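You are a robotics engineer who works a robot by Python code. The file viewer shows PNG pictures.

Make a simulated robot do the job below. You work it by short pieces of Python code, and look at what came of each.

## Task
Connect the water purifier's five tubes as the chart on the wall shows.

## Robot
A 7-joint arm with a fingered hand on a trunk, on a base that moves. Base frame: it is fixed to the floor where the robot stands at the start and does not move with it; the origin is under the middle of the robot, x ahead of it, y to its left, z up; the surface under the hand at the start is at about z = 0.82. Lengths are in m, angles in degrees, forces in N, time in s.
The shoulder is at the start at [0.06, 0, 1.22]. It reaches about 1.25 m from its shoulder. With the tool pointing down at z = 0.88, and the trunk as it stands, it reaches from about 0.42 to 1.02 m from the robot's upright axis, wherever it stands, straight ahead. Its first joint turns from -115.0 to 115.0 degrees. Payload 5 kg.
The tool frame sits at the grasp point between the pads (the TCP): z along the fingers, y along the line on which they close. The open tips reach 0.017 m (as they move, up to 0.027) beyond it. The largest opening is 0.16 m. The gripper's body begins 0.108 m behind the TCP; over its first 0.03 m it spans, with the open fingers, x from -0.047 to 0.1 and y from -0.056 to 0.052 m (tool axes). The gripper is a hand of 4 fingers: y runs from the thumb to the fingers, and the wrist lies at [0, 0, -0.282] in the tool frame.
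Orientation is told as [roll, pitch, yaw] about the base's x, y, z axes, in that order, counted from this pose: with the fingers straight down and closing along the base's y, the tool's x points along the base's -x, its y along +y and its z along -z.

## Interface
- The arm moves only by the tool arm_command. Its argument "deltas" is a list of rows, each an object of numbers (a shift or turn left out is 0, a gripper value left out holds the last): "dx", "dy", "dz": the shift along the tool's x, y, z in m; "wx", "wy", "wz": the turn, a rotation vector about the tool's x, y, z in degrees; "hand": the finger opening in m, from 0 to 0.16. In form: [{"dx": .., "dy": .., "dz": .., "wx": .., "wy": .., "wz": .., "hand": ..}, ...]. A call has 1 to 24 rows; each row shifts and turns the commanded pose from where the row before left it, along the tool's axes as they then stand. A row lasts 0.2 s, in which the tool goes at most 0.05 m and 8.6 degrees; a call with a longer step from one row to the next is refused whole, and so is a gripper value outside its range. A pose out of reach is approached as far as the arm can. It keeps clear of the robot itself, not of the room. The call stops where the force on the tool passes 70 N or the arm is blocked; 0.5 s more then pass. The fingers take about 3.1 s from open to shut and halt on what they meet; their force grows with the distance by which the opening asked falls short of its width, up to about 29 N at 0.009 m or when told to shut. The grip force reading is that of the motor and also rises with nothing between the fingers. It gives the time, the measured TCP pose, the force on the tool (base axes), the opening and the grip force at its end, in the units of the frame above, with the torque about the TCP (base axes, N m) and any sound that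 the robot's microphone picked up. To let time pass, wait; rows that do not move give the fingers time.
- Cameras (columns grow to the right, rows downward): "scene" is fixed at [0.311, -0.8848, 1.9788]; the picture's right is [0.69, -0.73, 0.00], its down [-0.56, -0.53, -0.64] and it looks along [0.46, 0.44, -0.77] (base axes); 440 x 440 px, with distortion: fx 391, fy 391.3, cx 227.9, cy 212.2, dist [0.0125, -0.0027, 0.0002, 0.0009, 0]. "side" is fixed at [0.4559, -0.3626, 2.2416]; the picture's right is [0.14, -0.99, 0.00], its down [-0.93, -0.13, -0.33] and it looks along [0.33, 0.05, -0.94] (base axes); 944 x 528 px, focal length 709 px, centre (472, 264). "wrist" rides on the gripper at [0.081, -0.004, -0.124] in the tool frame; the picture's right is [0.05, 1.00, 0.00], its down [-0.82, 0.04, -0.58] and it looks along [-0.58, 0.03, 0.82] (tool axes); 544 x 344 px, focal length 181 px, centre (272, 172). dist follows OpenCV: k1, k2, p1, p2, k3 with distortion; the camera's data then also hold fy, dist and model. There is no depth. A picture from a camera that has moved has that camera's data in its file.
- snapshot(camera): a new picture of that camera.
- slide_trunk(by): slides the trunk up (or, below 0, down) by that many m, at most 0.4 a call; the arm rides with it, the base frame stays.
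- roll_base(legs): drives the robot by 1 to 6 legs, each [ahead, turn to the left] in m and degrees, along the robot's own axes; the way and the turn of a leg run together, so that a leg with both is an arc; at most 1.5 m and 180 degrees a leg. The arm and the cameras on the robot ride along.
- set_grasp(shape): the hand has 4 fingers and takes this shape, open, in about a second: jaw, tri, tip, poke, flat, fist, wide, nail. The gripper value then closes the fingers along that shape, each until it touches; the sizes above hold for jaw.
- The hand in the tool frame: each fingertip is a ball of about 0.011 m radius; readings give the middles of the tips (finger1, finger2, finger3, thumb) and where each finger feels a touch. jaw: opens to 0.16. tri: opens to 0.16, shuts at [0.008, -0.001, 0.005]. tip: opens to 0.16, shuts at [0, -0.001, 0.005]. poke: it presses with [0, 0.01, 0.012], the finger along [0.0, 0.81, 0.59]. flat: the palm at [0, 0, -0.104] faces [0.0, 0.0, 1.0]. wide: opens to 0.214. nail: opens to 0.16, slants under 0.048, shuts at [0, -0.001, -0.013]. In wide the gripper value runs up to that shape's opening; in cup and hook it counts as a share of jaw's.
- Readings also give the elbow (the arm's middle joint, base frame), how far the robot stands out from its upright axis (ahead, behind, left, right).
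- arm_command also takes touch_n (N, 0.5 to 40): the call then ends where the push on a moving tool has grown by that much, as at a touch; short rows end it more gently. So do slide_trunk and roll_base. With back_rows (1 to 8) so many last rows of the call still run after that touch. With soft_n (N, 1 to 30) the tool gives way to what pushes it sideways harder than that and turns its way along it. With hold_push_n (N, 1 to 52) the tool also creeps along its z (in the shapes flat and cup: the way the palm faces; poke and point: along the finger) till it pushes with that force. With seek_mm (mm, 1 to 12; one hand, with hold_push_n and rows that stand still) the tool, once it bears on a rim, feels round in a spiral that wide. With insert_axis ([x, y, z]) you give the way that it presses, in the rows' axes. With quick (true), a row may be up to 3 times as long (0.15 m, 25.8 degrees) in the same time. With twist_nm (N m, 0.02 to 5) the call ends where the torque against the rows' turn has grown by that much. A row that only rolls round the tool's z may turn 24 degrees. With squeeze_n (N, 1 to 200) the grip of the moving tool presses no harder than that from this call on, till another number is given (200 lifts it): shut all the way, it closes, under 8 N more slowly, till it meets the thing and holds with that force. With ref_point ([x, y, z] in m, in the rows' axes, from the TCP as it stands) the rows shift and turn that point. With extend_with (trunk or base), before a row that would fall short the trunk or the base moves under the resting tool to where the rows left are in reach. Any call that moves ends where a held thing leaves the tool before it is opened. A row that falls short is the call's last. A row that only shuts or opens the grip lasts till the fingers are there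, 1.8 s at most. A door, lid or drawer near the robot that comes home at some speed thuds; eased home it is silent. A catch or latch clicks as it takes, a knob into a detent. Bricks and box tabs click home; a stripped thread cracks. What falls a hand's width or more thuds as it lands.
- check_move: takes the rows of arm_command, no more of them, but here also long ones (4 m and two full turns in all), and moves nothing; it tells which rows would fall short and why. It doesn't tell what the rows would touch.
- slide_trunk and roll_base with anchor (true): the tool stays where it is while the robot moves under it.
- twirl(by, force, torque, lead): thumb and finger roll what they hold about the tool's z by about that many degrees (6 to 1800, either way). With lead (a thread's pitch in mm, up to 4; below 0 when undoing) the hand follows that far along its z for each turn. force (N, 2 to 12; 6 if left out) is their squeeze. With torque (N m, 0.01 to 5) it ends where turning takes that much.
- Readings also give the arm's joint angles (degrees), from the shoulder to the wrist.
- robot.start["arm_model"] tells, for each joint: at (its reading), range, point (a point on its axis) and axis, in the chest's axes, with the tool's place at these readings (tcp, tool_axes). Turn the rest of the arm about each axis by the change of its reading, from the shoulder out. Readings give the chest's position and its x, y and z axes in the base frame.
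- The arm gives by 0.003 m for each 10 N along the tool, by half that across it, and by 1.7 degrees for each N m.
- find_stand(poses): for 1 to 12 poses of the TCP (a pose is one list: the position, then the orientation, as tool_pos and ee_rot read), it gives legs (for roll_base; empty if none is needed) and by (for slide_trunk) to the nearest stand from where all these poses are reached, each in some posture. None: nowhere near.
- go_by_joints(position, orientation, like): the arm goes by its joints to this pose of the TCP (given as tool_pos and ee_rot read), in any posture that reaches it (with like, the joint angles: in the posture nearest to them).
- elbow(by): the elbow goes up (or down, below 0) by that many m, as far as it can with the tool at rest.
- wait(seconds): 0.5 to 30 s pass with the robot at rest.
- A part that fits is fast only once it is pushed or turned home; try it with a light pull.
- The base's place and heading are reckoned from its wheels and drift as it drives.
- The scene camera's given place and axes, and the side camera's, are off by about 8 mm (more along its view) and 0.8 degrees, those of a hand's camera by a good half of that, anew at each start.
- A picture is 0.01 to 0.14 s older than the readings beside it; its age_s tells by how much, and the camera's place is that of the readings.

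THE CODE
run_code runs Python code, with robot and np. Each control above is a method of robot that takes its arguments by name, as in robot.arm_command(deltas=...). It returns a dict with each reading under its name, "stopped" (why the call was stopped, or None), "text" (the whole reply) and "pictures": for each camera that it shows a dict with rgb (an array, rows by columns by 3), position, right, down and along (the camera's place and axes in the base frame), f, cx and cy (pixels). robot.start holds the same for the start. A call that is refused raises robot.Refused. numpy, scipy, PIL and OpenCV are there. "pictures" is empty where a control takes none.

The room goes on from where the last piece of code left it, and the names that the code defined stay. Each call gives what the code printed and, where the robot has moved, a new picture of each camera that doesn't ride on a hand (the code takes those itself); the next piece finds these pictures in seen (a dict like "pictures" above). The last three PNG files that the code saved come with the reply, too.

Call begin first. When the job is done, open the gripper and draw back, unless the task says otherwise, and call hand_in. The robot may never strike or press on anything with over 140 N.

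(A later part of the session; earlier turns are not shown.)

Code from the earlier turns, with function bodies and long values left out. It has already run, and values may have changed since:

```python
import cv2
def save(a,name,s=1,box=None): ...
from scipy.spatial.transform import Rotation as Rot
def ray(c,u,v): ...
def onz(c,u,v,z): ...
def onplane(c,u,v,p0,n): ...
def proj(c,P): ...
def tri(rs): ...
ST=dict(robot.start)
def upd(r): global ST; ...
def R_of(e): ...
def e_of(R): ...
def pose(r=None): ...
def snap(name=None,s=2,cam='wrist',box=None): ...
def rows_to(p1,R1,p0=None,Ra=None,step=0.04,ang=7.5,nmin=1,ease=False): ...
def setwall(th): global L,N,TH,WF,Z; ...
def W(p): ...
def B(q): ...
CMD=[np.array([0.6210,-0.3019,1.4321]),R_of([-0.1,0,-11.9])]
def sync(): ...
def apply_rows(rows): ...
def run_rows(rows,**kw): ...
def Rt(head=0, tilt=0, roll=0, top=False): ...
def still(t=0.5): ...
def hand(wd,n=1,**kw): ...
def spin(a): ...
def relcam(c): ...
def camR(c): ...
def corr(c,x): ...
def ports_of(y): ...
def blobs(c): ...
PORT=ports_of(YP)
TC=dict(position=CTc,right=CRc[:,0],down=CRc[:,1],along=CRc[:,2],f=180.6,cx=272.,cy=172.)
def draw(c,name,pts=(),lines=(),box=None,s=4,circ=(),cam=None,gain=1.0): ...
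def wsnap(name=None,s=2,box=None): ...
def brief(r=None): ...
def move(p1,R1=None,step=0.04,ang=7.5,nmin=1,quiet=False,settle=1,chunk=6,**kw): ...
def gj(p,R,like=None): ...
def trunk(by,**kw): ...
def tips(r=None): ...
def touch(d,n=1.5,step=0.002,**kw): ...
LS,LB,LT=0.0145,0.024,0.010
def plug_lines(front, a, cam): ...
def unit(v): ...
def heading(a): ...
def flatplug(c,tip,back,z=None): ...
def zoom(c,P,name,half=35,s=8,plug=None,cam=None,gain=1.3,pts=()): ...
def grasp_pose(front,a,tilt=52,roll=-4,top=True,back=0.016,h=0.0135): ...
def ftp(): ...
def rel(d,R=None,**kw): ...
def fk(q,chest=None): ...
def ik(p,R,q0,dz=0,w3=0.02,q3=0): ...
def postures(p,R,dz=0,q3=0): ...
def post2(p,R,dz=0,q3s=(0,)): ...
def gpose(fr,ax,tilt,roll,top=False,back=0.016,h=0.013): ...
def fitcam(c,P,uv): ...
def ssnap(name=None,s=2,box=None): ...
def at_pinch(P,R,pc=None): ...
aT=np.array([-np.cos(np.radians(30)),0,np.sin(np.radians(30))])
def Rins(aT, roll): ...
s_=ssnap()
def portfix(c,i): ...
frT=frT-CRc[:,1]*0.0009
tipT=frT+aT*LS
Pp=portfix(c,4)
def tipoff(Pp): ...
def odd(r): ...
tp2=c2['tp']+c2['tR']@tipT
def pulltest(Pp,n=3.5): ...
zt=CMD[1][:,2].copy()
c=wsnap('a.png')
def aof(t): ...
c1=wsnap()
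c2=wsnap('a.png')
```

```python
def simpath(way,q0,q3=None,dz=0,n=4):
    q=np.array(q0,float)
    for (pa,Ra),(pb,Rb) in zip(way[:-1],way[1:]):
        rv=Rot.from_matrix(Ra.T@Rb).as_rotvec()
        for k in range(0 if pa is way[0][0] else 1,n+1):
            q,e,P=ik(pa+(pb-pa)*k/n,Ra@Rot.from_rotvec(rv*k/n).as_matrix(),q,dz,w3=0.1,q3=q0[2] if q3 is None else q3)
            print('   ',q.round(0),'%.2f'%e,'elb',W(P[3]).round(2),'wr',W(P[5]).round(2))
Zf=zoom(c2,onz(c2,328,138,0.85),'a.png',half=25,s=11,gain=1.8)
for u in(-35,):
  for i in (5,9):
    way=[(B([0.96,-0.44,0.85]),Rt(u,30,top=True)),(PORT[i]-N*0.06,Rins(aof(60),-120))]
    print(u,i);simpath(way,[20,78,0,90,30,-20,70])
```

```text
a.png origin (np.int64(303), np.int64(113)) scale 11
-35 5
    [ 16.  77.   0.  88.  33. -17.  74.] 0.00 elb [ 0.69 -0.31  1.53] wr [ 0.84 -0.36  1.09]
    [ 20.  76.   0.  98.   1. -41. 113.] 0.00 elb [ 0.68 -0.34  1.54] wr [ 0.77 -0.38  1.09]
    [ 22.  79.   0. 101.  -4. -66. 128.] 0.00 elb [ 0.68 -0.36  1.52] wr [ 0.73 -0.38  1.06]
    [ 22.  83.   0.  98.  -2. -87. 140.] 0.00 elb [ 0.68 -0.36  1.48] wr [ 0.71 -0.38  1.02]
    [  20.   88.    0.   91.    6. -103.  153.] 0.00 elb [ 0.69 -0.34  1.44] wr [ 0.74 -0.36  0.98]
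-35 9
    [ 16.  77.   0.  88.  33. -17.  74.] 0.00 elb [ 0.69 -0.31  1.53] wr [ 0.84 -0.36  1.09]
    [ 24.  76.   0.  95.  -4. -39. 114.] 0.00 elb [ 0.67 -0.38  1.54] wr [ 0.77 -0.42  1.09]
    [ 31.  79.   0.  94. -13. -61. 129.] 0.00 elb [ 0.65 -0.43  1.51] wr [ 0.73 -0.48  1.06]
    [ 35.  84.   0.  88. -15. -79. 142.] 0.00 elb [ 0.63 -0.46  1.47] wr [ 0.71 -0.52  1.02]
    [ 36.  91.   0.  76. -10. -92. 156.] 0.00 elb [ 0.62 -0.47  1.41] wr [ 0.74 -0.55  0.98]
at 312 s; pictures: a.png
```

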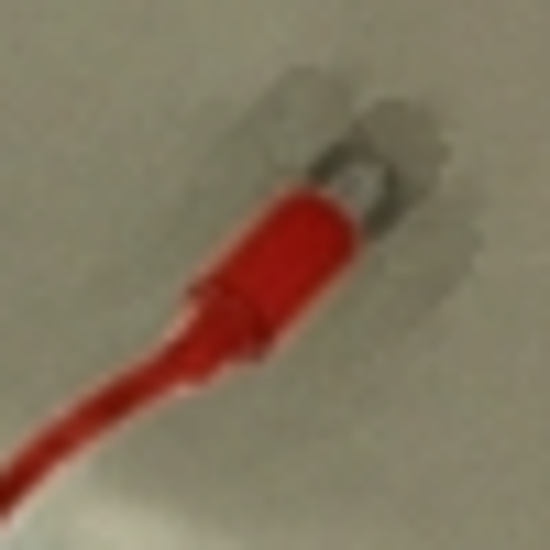

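```python
def Z1(x,y): return (385+x/8,70+y/8)
Kb,e1=tri([ray(c1,*Z1(232,305)),ray(c2,*Zf(228,325))]);Kf,e2=tri([ray(c1,*Z1(355,268)),ray(c2,*Zf(327,220))]);Kt,e3=tri([ray(c1,*Z1(415,250)),ray(c2,*Zf(372,175))])
print(W(Kb),W(Kf),W(Kt),e1,e2,e3,W(unit(Kt-Kb)),np.linalg.norm(Kt-Kb))
move(B([0.80,-0.33,1.05]),Rt(-20,25,-10),quiet=True)
trunk(-0.10,anchor=True)
gj(B([0.80,-0.35,1.0]),Rt(-35,30,top=True),like=[20,60,0,110,20,-25,75])
```

```text
[ 0.9768 -0.4172  0.8668] [ 0.9793 -0.419   0.8381] [ 0.9782 -0.4186  0.8272] [0.0001, 0.0001] [0.0007, 0.0007] [0.0009, 0.0009] [ 0.0346 -0.0361 -0.9987] 0.03965824461973118
t 316.0 W [ 0.7999 -0.3322  1.0505] F [-0.3  0.  -0.3] T [-0.    0.02 -0.01] w 0.0349 ff 0.1 q [38.3, 42.4, 33.7, 128.8, -111.4, 34.5, 17.5] elb [ 0.52 -0.38  1.71] stop None
[-0.717, 0.273]
t 321.8 W [ 0.7999 -0.3499  1.0005] F [0.1 0.7 0.3] T [ 0.    0.   -0.01] w 0.0349 ff 0.0 q [14.0, 43.4, 2.5, 129.1, 32.5, -24.0, 78.6] elb [ 0.58 -0.26  1.69] stop None
at 322 s; pictures: scene, side
```

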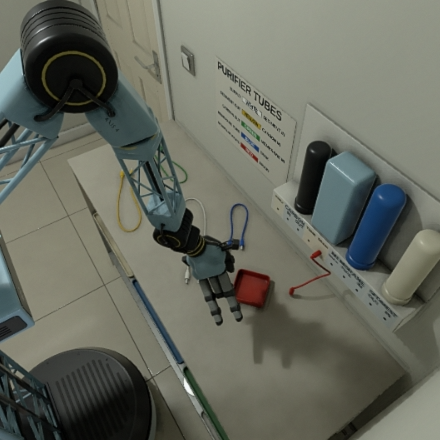

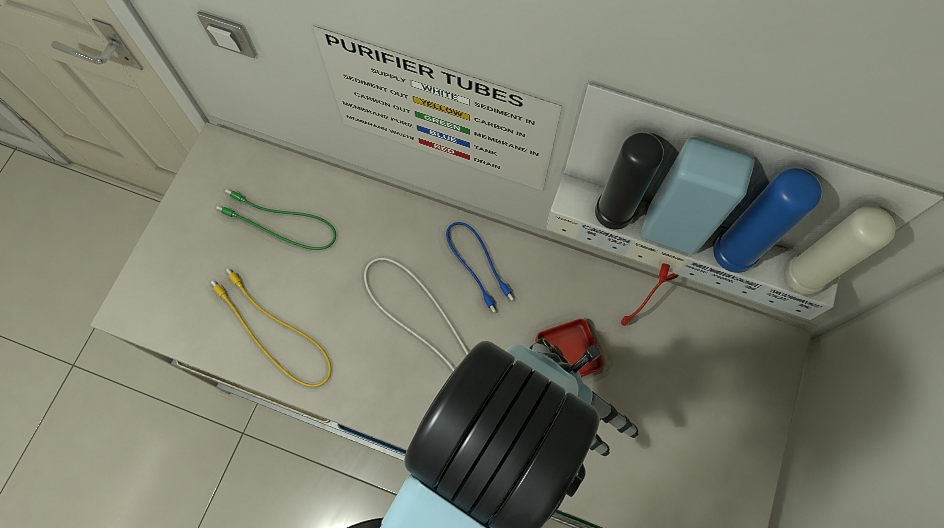

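```python
PN=np.array([0,-0.0022,-0.013])
axh=np.array([0,0,-1.]);frh=B([0.9785,-0.4185,0.840])
R=Rt(-35,35,top=True);G=frh-axh*0.016
hand(0.042)
move(at_pinch(G,R)-R[:,2]*0.09,R,quiet=True)
move(at_pinch(G,R)-R[:,2]*0.035,R,step=0.015);still()
c3=wsnap('b.png');Zf=zoom(c3,G,'a.png',plug=(frh,axh),half=30,s=9,gain=1.6)
```

```text
t 325.5 W [ 0.9659 -0.4124  0.8727] F [-0.1 -0.5  0.2] T [ 0.01  0.02 -0.04] w 0.0399 ff 0.0 q [13.1, 64.6, -0.4, 100.0, 35.1, -21.1, 74.9] elb [ 0.67 -0.28  1.54] stop None
   err [-0.001   0.0006 -0.0013] 0.19
a.png origin (np.int64(243), np.int64(127)) scale 9
at 326 s; pictures: scene, side, b.png, a.png
```

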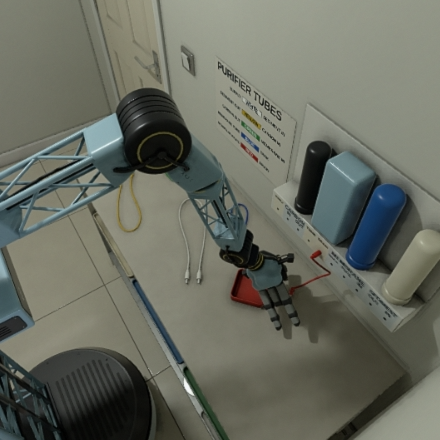

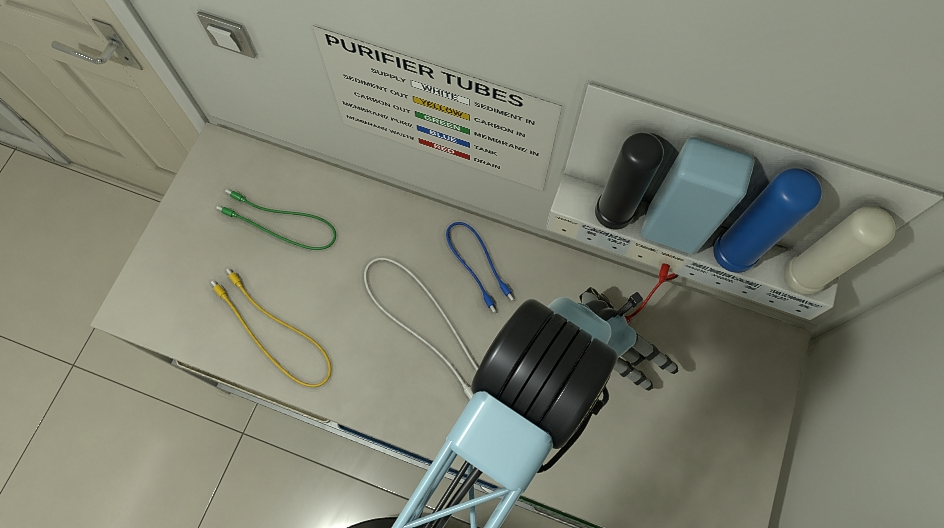

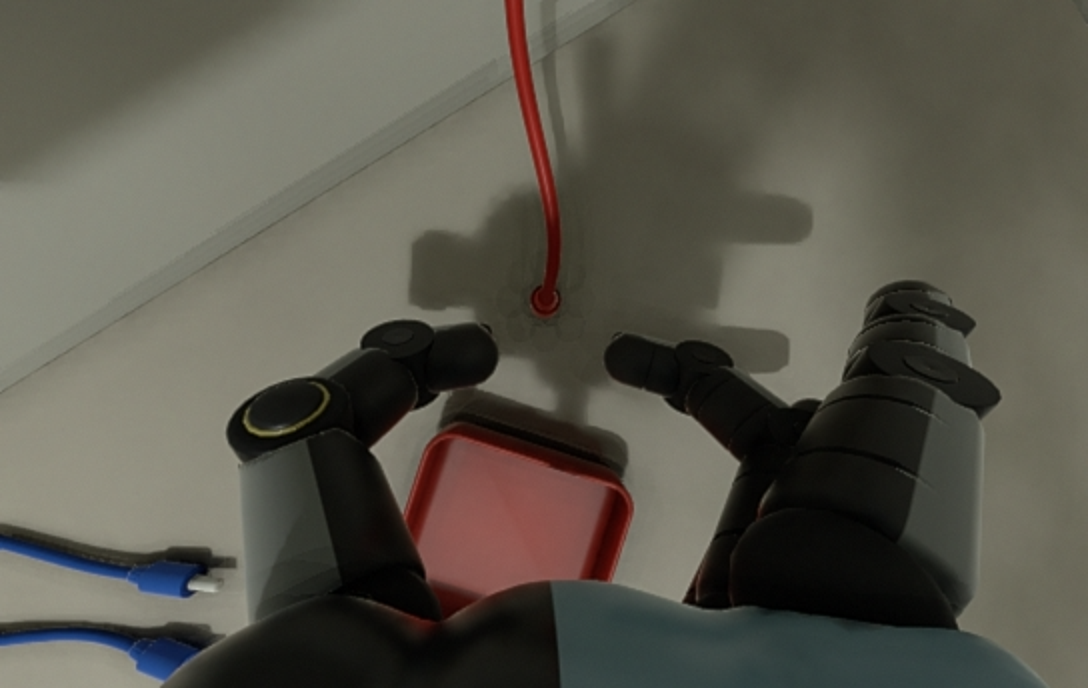

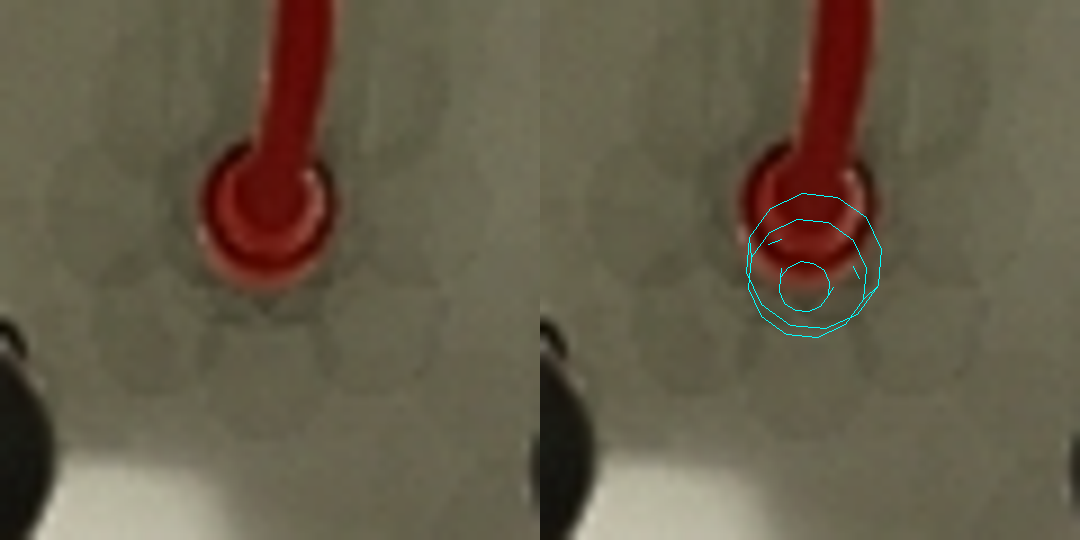

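```python
def redc(c,uv,col='red',h=14):
    u,v=np.round(uv).astype(int);im=c['rgb'][v-h:v+h,u-h:u+h].astype(float)
    m=cmask(im,col);m=cv2.morphologyEx(m.astype(np.uint8),cv2.MORPH_OPEN,cv2.getStructuringElement(cv2.MORPH_ELLIPSE,(9,9)))
    yy,xx=np.nonzero(m);return np.array([xx.mean()+u-h+0.5,yy.mean()+v-h+0.5]),len(xx)
def cmask(im,col):
    r,g,b=im[...,0],im[...,1],im[...,2]
    return {'red':r>1.45*g+3,'blue':b>1.35*r+3,'green':(g>1.25*r+2)&(g>1.15*b),'yellow':(r>1.6*b+4)&(g>1.3*b+3)}[col]
for k in range(5):
    cc=wsnap();print(redc(cc,Zf(268,212)));still(0.5)
```

```text
(array([272.8415, 150.1585]), 205)
(array([272.8415, 150.1585]), 205)
(array([272.8641, 150.1893]), 206)
(array([272.8382, 150.1618]), 207)
(array([272.8415, 150.1585]), 205)
at 329 s; pictures: scene, side
```

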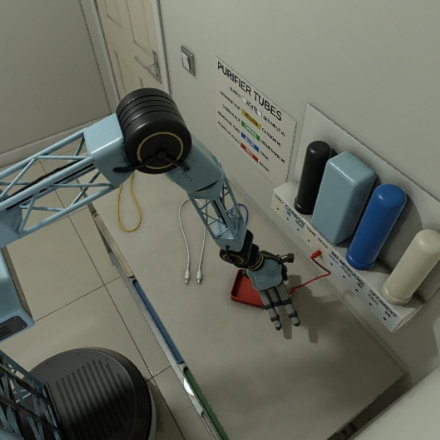

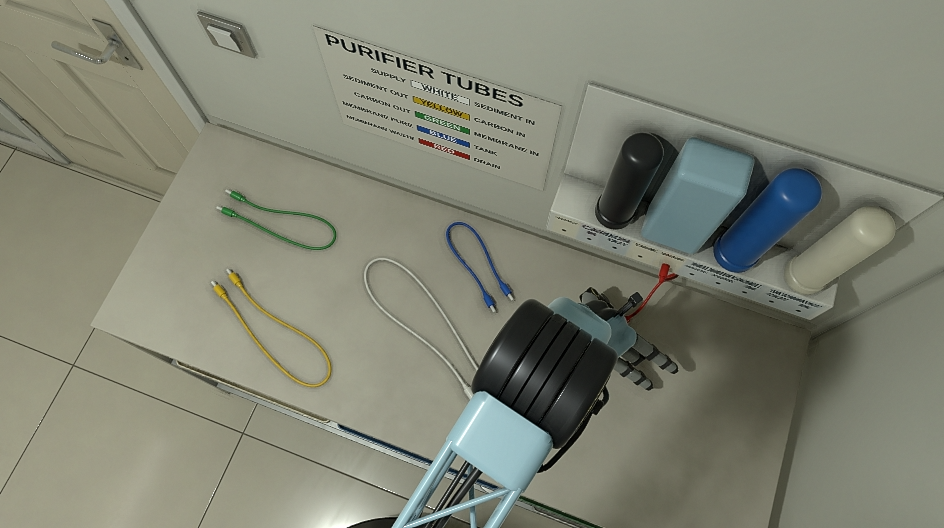

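```python
def Z2(x,y): return (303+x/11,113+y/11)
Kb,e1=tri([ray(c1,*Z1(232,305)),ray(c2,*Z2(228,325)),ray(c3,*Zf(268,203))]);Kf,e2=tri([ray(c1,*Z1(355,268)),ray(c2,*Z2(327,220)),ray(c3,*Zf(264,233))])
print(W(Kb),W(Kf),e1,e2)
zb=(Kb[2]+Kf[2])/2+0.012
Kb=onz(c3,*Zf(268,203),zb);Kf=onz(c3,*Zf(264,233),zb-0.024);axh=unit(Kf-Kb);frh=Kf;print(W(Kb),W(axh))
G=frh-axh*0.016
sync()
move(at_pinch(G,R)-R[:,2]*0.02,R,step=0.01,quiet=True)
move(at_pinch(G,R),R,step=0.005);still();print(tips());ftp()
c4=wsnap();Zf=zoom(c4,G,'a.png',plug=(frh,axh),half=30,s=9,gain=1.6,pts=[c4['tp']+c4['tR']@PN])
```

```text
[ 0.9842 -0.4211  0.8586] [ 0.9836 -0.4213  0.8327] [0.0011, 0.0011, 0.0005] [0.0009, 0.001, 0.0002]
[ 0.9844 -0.4217  0.8577] [-0.0306  0.0108 -0.9995]
t 330.9 W [ 0.991  -0.4295  0.8402] F [1.3 0.3 0.3] T [-0.01 -0.01  0.03] w 0.0399 ff 0.0 q [13.2, 69.2, -1.4, 93.4, 35.8, -18.9, 73.9] elb [ 0.69 -0.28  1.5 ] stop None
   err [ 0.002  -0.0018  0.0012] 0.10
[[ 0.9323 -0.5408  0.8695]
 [ 0.9671 -0.4519  0.8505]
 [ 0.8948 -0.5119  0.8331]
 [ 1.004  -0.3967  0.8526]]
   w 0.0399 ff 0.0 [[0.0297, 0.1249, -0.0146], [0.0004, 0.0321, -0.012], [-0.0299, 0.1226, -0.0118], [0.0004, -0.0343, -0.0146]] None
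a.png origin (np.int64(245), np.int64(151)) scale 9
at 331 s; pictures: scene, side, a.png
```

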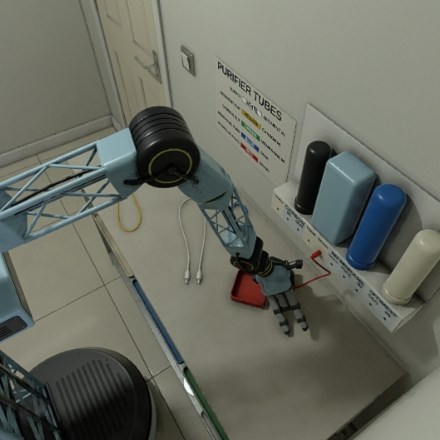

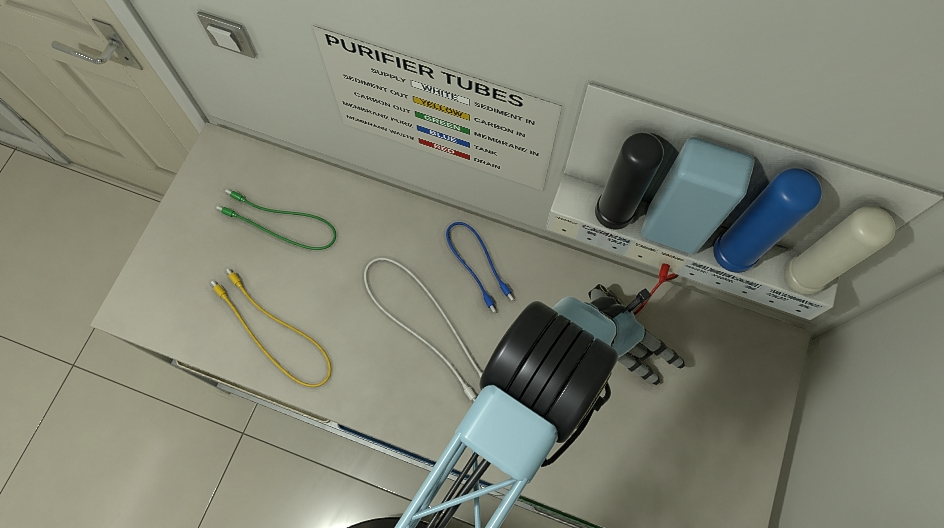

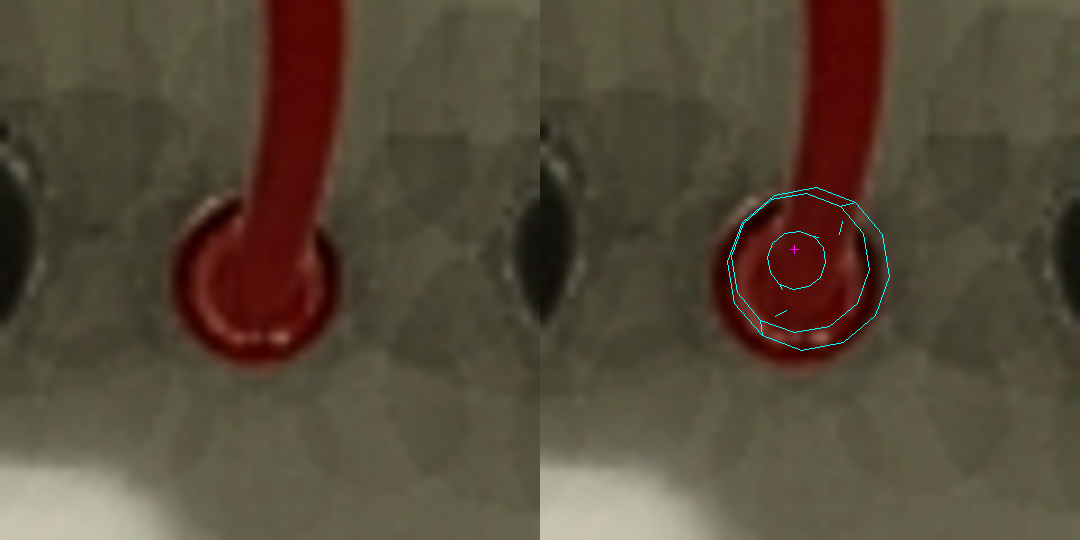

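```python
def center_fix(c,uv,ax_):
    pc=c['tp']+c['tR']@PN
    P=onplane(c,*uv,pc,ax_);return P-pc
d=center_fix(c4,Zf(255,279),Z);print(W(d))
move(CMD[0]+d+[0,0,0.001],nmin=2,quiet=True);still()
c4=wsnap();Zf=zoom(c4,c4['tp']+c4['tR']@PN,'a.png',half=30,s=9,gain=1.6,pts=[c4['tp']+c4['tR']@PN])
```

```text
[-0.0023  0.0014  0.    ]
a.png origin (np.int64(243), np.int64(149)) scale 9
at 333 s; pictures: scene, side, a.png
```

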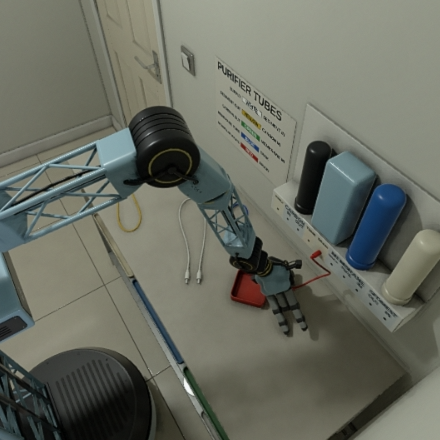

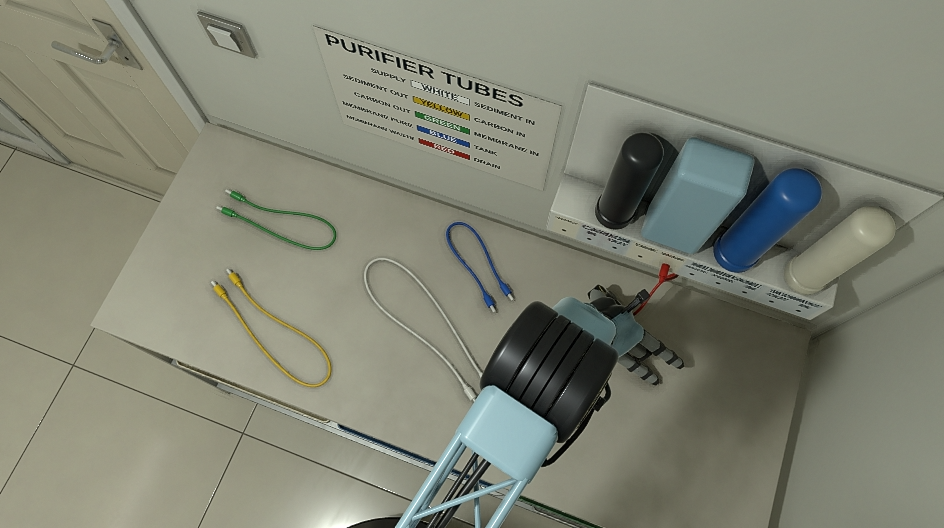

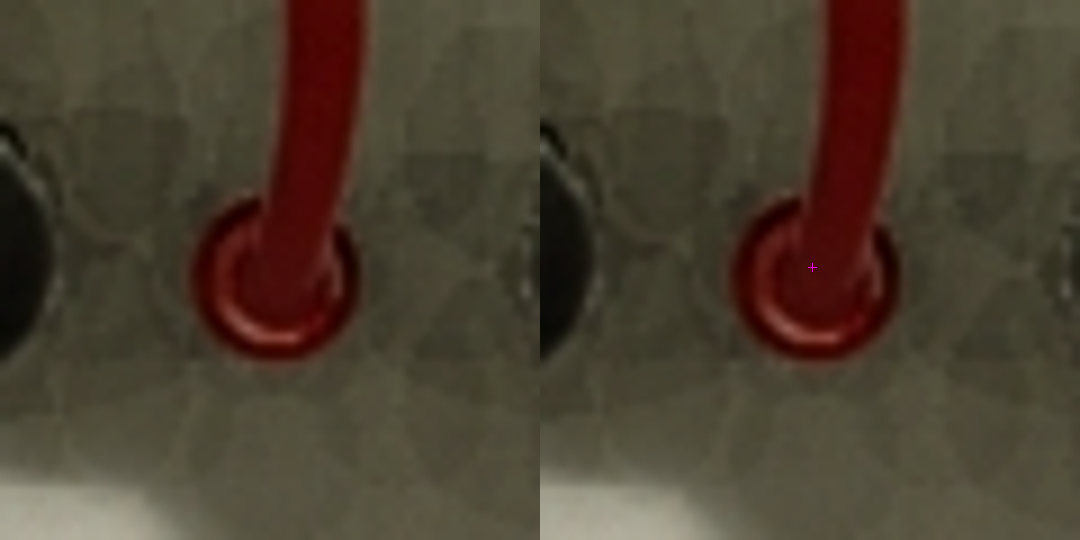

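```python
d=center_fix(c4,Zf(275,278),Z)
move(CMD[0]+d,nmin=1,quiet=True)
run_rows([{'hand':0.018}],squeeze_n=4);ftp()
run_rows([{'hand':0.0}],squeeze_n=4);ftp();brief()
rel([-0.02,0,0.04],step=0.015);ftp()
c=wsnap('b.png')
aT=aof(55);frT=PN+aT*0.016
Zf=zoom(c,PN,'a.png',plug=(frT,aT),cam=TC,half=25,s=11,gain=1.8)
```

```text
w 0.019 ff 0.1 [[0.0298, 0.1218, -0.0123], [0.0, 0.0201, -0.0118], [-0.0299, 0.1246, -0.0141], [-0.0003, -0.0216, -0.0138]] None
   w 0.0123 ff 4.2 [[0.0302, 0.1157, -0.0066], [-0.001, 0.0164, -0.0121], [-0.0297, 0.1161, -0.0086], [-0.0003, -0.0183, -0.0136]] [None, [0.0012, 0.0066, -0.0121], None, [0.0002, -0.0079, -0.0122]]
t 336.3 W [ 0.9879 -0.4292  0.8415] F [-0.6 -0.3  0.8] T [-0.    0.01 -0.03] w 0.0123 ff 4.2 q [13.2, 68.9, -1.5, 94.0, 35.2, -19.2, 74.7] elb [ 0.68 -0.28  1.5 ] stop None
t 337.6 W [ 0.966  -0.4275  0.8796] F [ 0.4 -0.3  0.4] T [ 0.    0.03 -0.01] w 0.0112 ff 4.5 q [14.3, 63.9, -0.6, 99.9, 34.1, -20.2, 74.7] elb [ 0.67 -0.29  1.54] stop None
   err [ 0.0002 -0.0015 -0.0004] 0.14
   w 0.0112 ff 4.5 [[0.0305, 0.1055, -0.0012], [-0.001, 0.0164, -0.0121], [-0.0296, 0.1063, -0.0009], [-0.0002, -0.0183, -0.0137]] [None, [0.002, 0.0081, -0.0125], None, [-0.0001, -0.0075, -0.0135]]
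a.png origin (np.int64(248), np.int64(154)) scale 11
at 338 s; pictures: scene, side, b.png, a.png
```

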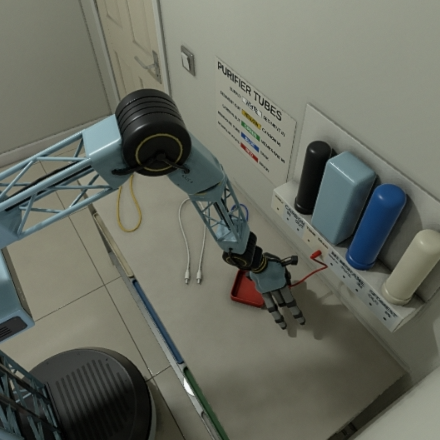

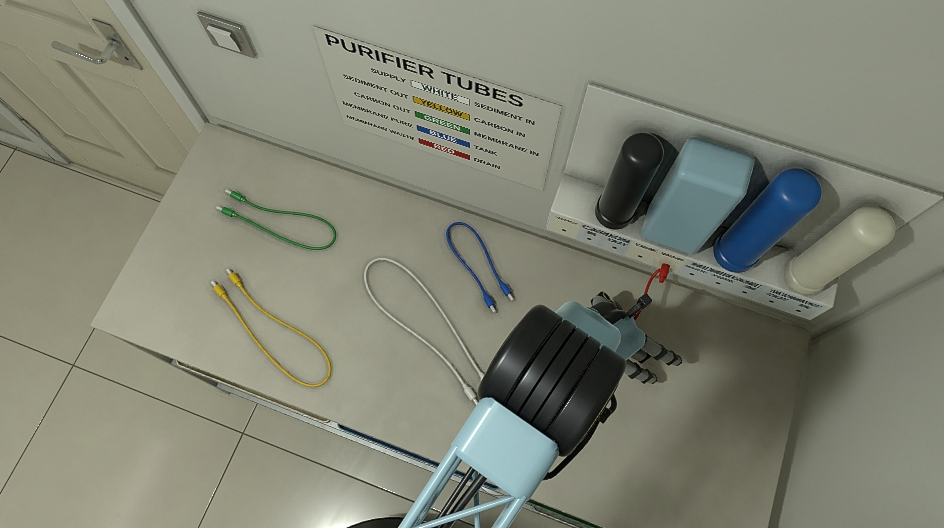

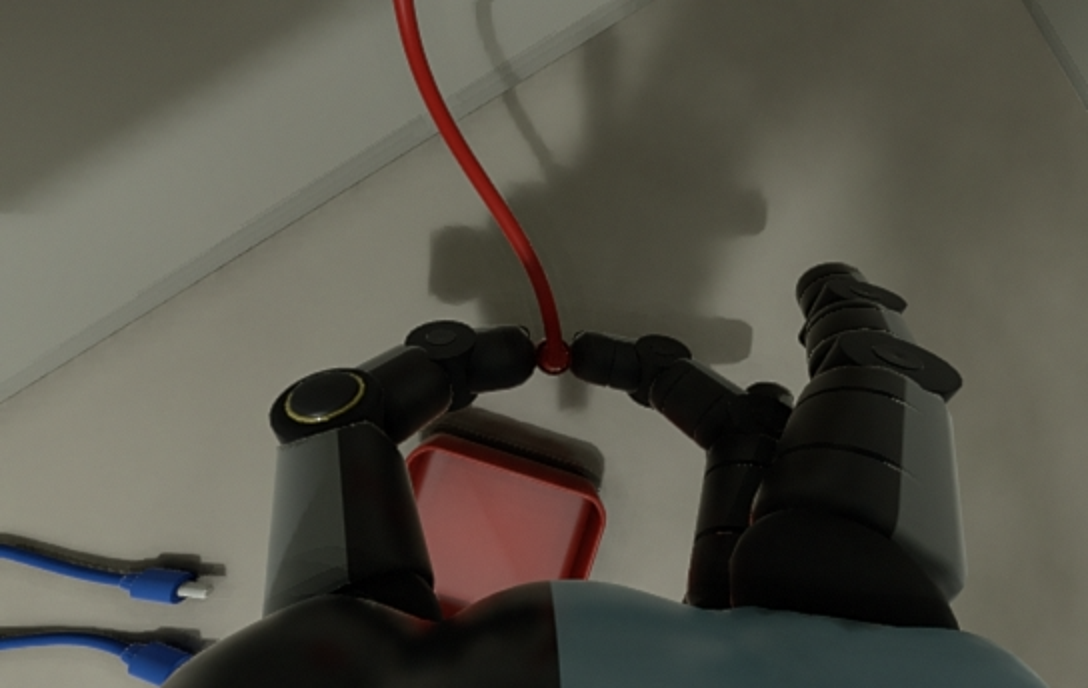

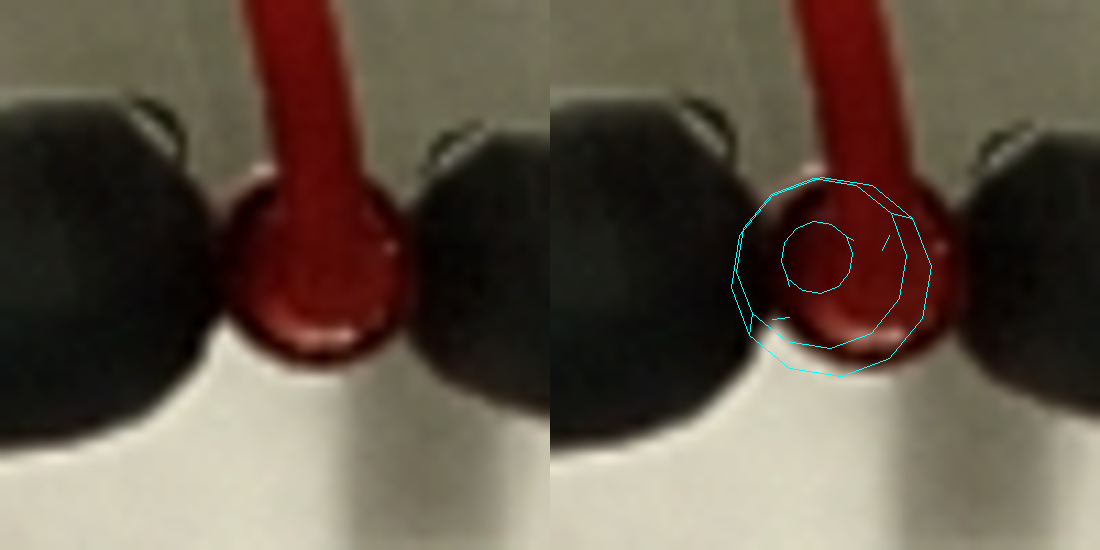

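```python
def inhand(uv_back,uv_front,a0,back=0.008,pc=None):
    pc=PN if pc is None else pc
    a=a0
    for k in range(3):
        Kb=onplane(TC,*uv_back,pc-a*back,a)
        p,d=ray(TC,*uv_front);b=(Kb-p)@d;h2=LB**2-(np.linalg.norm(Kb-p)**2-b*b)
        Kf=p+d*(b+np.sign(a0@d)*np.sqrt(max(h2,0)));a=unit(Kf-Kb)
    print('front',Kf,'axis',a,'t=%.1f'%np.degrees(np.arctan2(a[2],-a[0])));return Kf,a
frT,aT=inhand(Zf(316,270),Zf(314,268),aT);tipT=frT+aT*LS
R=Rins(aT,-120)
Rm=CMD[1]@Rot.from_rotvec(Rot.from_matrix(CMD[1].T@R).as_rotvec()*0.35).as_matrix()
move(at_pinch(B([0.92,-0.46,0.94]),Rm),Rm,step=0.03,quiet=True)
move(PORT[5]-N*0.06-Z*0.02-R@tipT,R,step=0.03);ftp()
move(PORT[5]-N*0.022-R@tipT,R,step=0.02);still();ftp()
def look(i,g=1.6):
    global c,Pp,Zf,Zs,s_
    c=wsnap('b.png');s_=ssnap()
    Pp=portfix(c,i);tp=c['tp']+c['tR']@tipT;print('tip-port',(W(tp-Pp)*1000).round(1))
    Zf=zoom(c,c['tp']+c['tR']@PN,'a.png',plug=(c['tp']+c['tR']@frT,c['tR']@aT),pts=[Pp],half=25,s=11,gain=g)
    Zs=zoom(s_,tp,'c.png',plug=(c['tp']+c['tR']@frT-(Pp-PORT[i]),c['tR']@aT),pts=PORT,half=25,s=9)
look(5)
```

```text
front [-0.0093  0.0013 -0.0001] axis [-0.5996  0.0447  0.7991] t=53.1
t 342.2 W [ 0.9624 -0.4926  1.0312] F [-0.6  0.8 -0.8] T [-0.01 -0.   -0.01] w 0.0111 ff 4.1 q [45.8, 87.0, 29.5, 99.2, -20.6, -106.6, 124.8] elb [ 0.58 -0.51  1.34] stop None
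   err [ 0.0008 -0.0016  0.0008] 0.33
   w 0.0111 ff 4.1 [[0.0305, 0.1055, -0.0012], [-0.001, 0.0164, -0.0121], [-0.0296, 0.1063, -0.0009], [-0.0002, -0.0183, -0.0137]] [None, [0.0007, 0.0081, -0.0127], None, [0.0001, -0.0073, -0.0129]]
t 343.3 W [ 1.0004 -0.4926  1.0505] F [-0.1  0.5 -0.1] T [0.   0.   0.02] w 0.0111 ff 4.3 q [44.6, 86.0, 31.6, 96.1, -18.9, -102.8, 124.1] elb [ 0.59 -0.5   1.35] stop None
   err [ 0.0008 -0.0016  0.0001] 0.33
   w 0.0111 ff 3.7 [[0.0305, 0.1055, -0.0012], [-0.001, 0.0164, -0.0121], [-0.0296, 0.1063, -0.0009], [-0.0002, -0.0183, -0.0137]] [None, [0.0003, 0.0082, -0.0117], None, [0.0007, -0.007, -0.0131]]
ports [(3, [0.2, -0.6]), (6, [0.2, -0.5]), (7, [0.1, -0.4]), (8, [0.1, -0.3]), (9, [0.2, -0.3])]
tip-port [-21.4  -1.6   1. ]
a.png origin (np.int64(248), np.int64(154)) scale 11
c.png origin (np.int64(665), np.int64(260)) scale 9
at 344 s; pictures: scene, side, b.png, a.png, c.png
```

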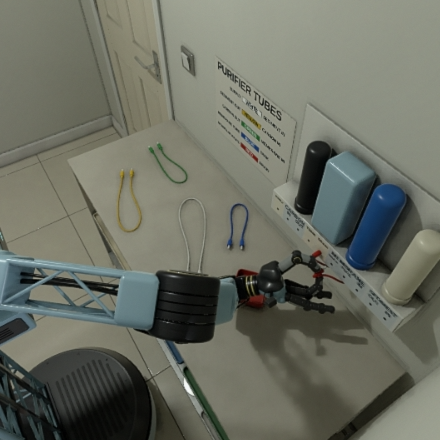

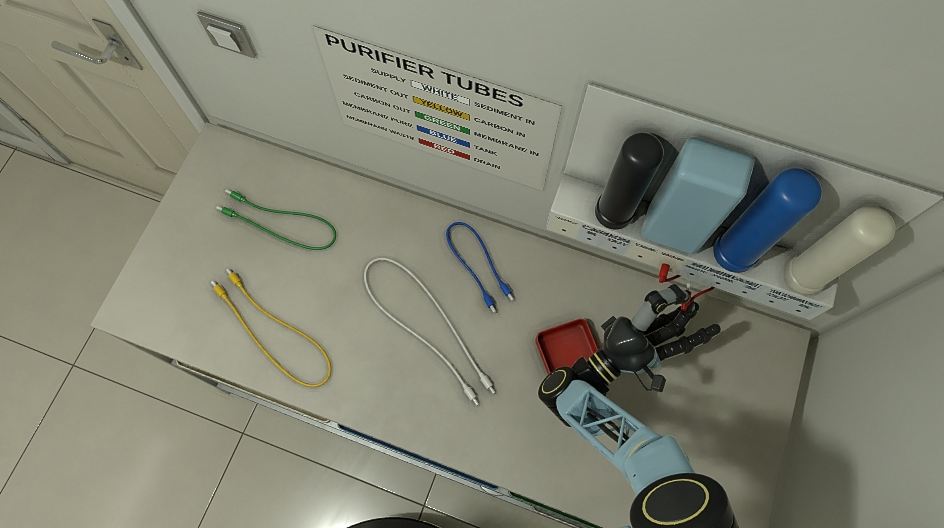

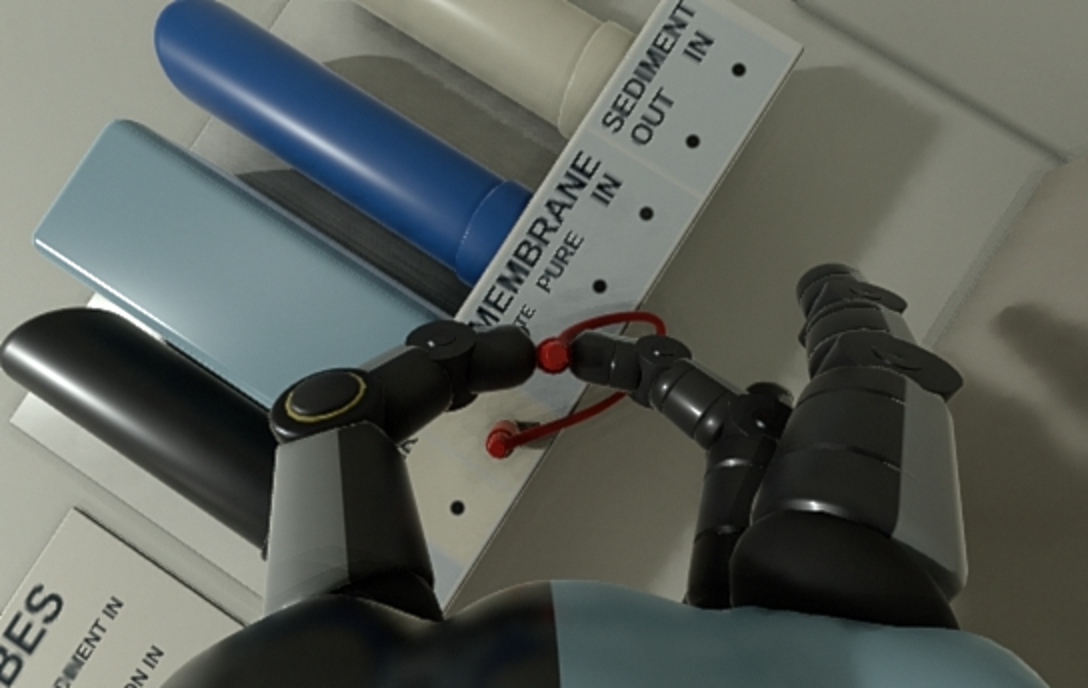

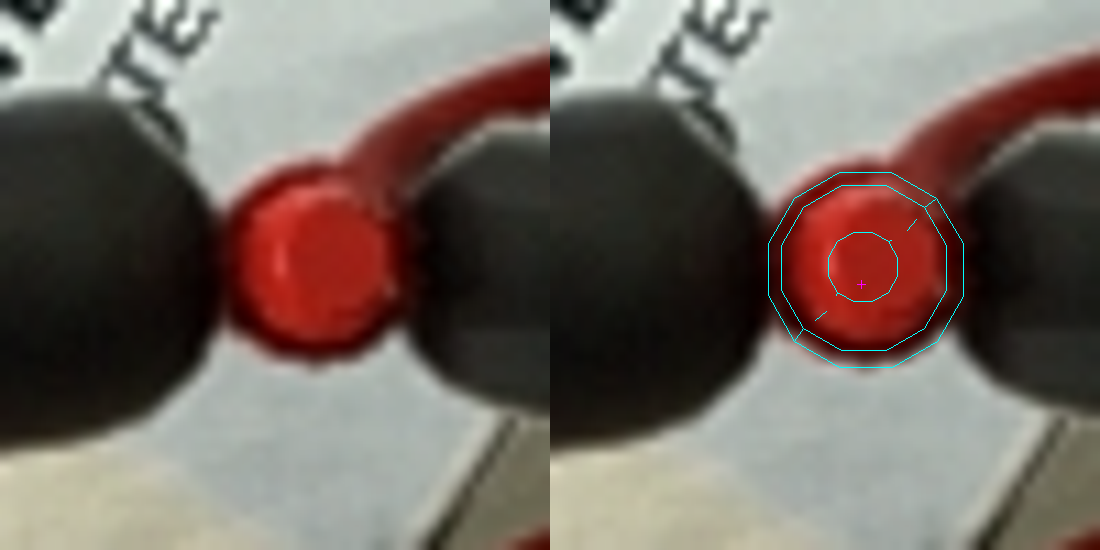

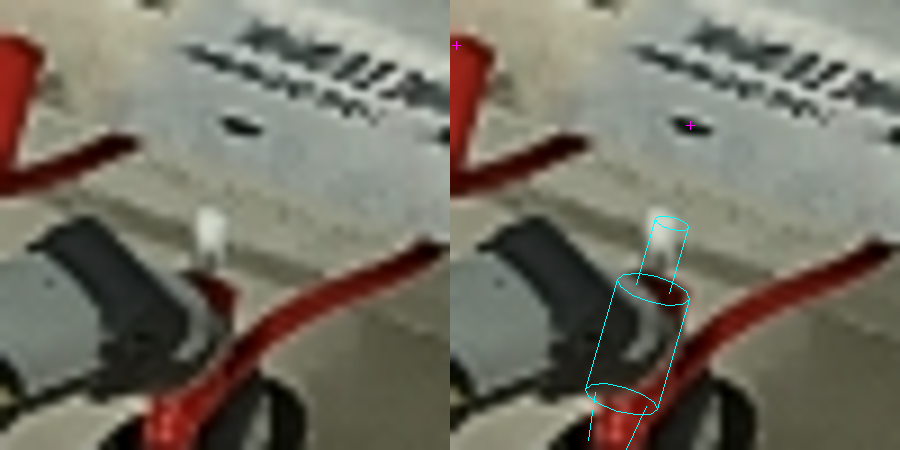

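```python
frT,aT=inhand(Zf(315,261),Zf(311,260),aT);tipT=frT+aT*LS
def approach(i,c,Pp,gap=0.006):
    tp=c['tp']+c['tR']@tipT;d=Pp-tp
    move(CMD[0]+d-N*gap,nmin=3,settle=2,quiet=True)
    print('before',tipoff(Pp))
    run_rows([{}],squeeze_n=15)
    r=touch(N*(gap+0.006),3.5,step=0.001);brief();ftp();print(tipoff(Pp));odd(r)
approach(5,c,Pp)
c2=wsnap();zoom(c2,c2['tp']+c2['tR']@PN,'a.png',plug=(c2['tp']+c2['tR']@frT,c2['tR']@aT),pts=[Pp],half=25,s=11,gain=1.6)
s_=ssnap();Zs=zoom(s_,PORT[5],'c.png',half=25,s=9)
```

```text
front [-0.0088  0.001   0.0003] axis [-0.5991  0.0374  0.7998] t=53.2
before [-7.3 -0.2 -0.7]
t 348.3 W [ 1.0199 -0.4908  1.0497] F [-1.5 -0.2 -1.4] T [-0.01  0.01  0.  ] w 0.0104 ff 15.5 q [43.6, 86.7, 32.6, 93.1, -18.2, -100.7, 124.2] elb [ 0.6  -0.5   1.34] stop stopped in row 10: the force on the tool changed by as much as was asked; the commanded pose now lies on the row's line, as far along as the tool got
   w 0.0104 ff 15.5 [[0.0304, 0.0952, 0.0036], [-0.0002, 0.0156, -0.0112], [-0.0301, 0.0949, 0.0037], [0.0006, -0.017, -0.0147]] [None, [-0.0001, 0.0065, -0.0126], None, [0.0005, -0.0071, -0.0143]]
[-1.6 -0.4  0.5]
   >> ["stopped in row 10: the force on the tool changed by as much as was asked; the commanded pose now lies on the row's line, as far along as the tool got"]
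a.png origin (np.int64(248), np.int64(154)) scale 11
c.png origin (np.int64(667), np.int64(249)) scale 9
at 348 s; pictures: scene, side, a.png, c.png
```

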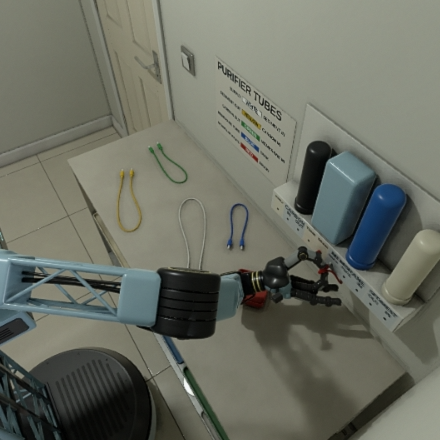

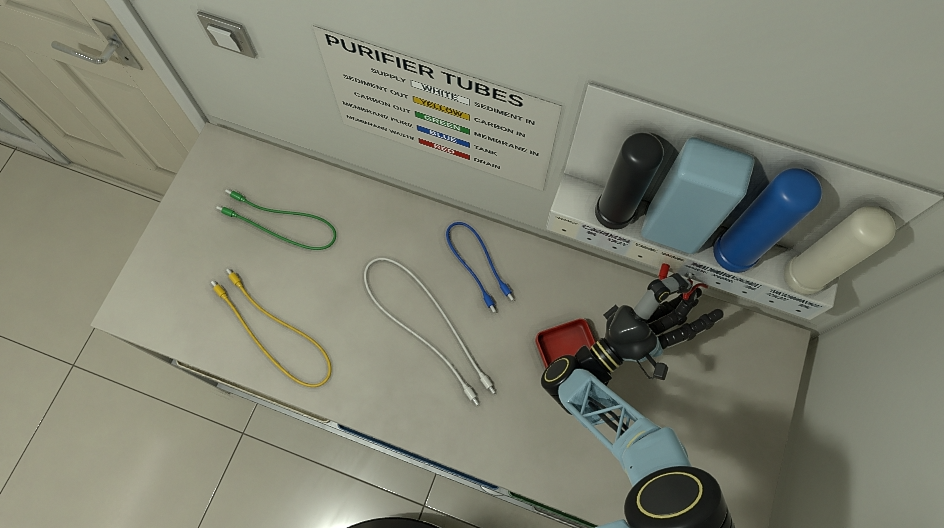

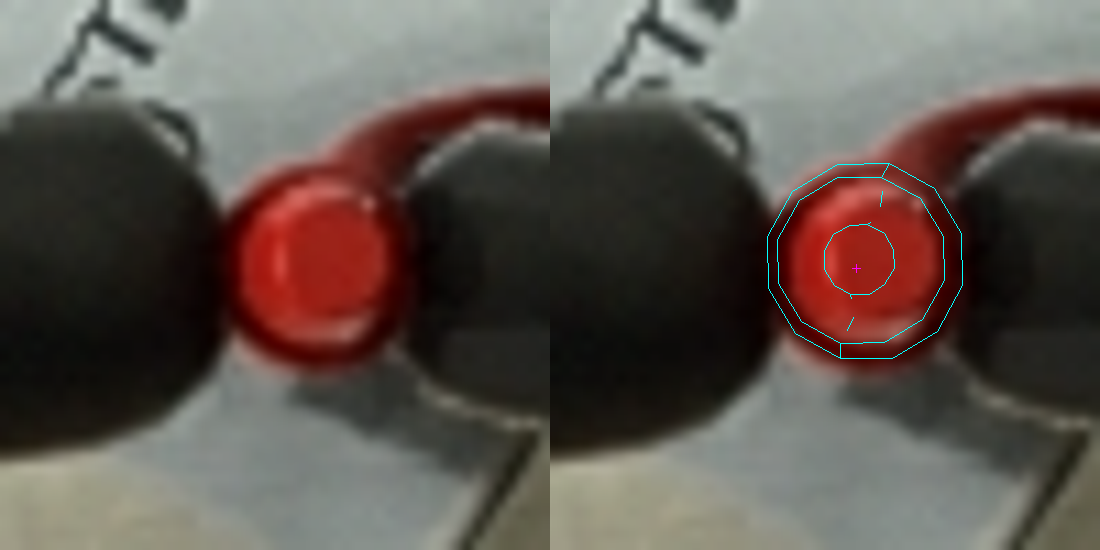

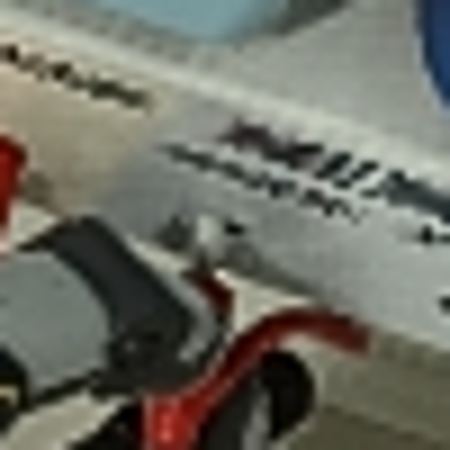

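```python
move(CMD[0]-N*0.005,nmin=2,settle=2,quiet=True)
c=wsnap();Pp=portfix(c,5);Zf=zoom(c,c['tp']+c['tR']@PN,'a.png',half=20,s=14,gain=1.8,pts=[Pp])
s_=ssnap();tp=c['tp']+c['tR']@tipT;Zs=zoom(s_,PORT[5],'c.png',plug=(c['tp']+c['tR']@frT-(Pp-PORT[5]),c['tR']@aT),pts=PORT,half=18,s=14)
```

```text
ports [(3, [0.2, -1.5]), (6, [-0.1, -1.1]), (7, [-0.3, -1.0]), (8, [-0.4, -0.8]), (9, [-0.6, -0.7])]
a.png origin (np.int64(253), np.int64(159)) scale 14
c.png origin (np.int64(674), np.int64(256)) scale 14
at 349 s; pictures: scene, side, a.png, c.png
```

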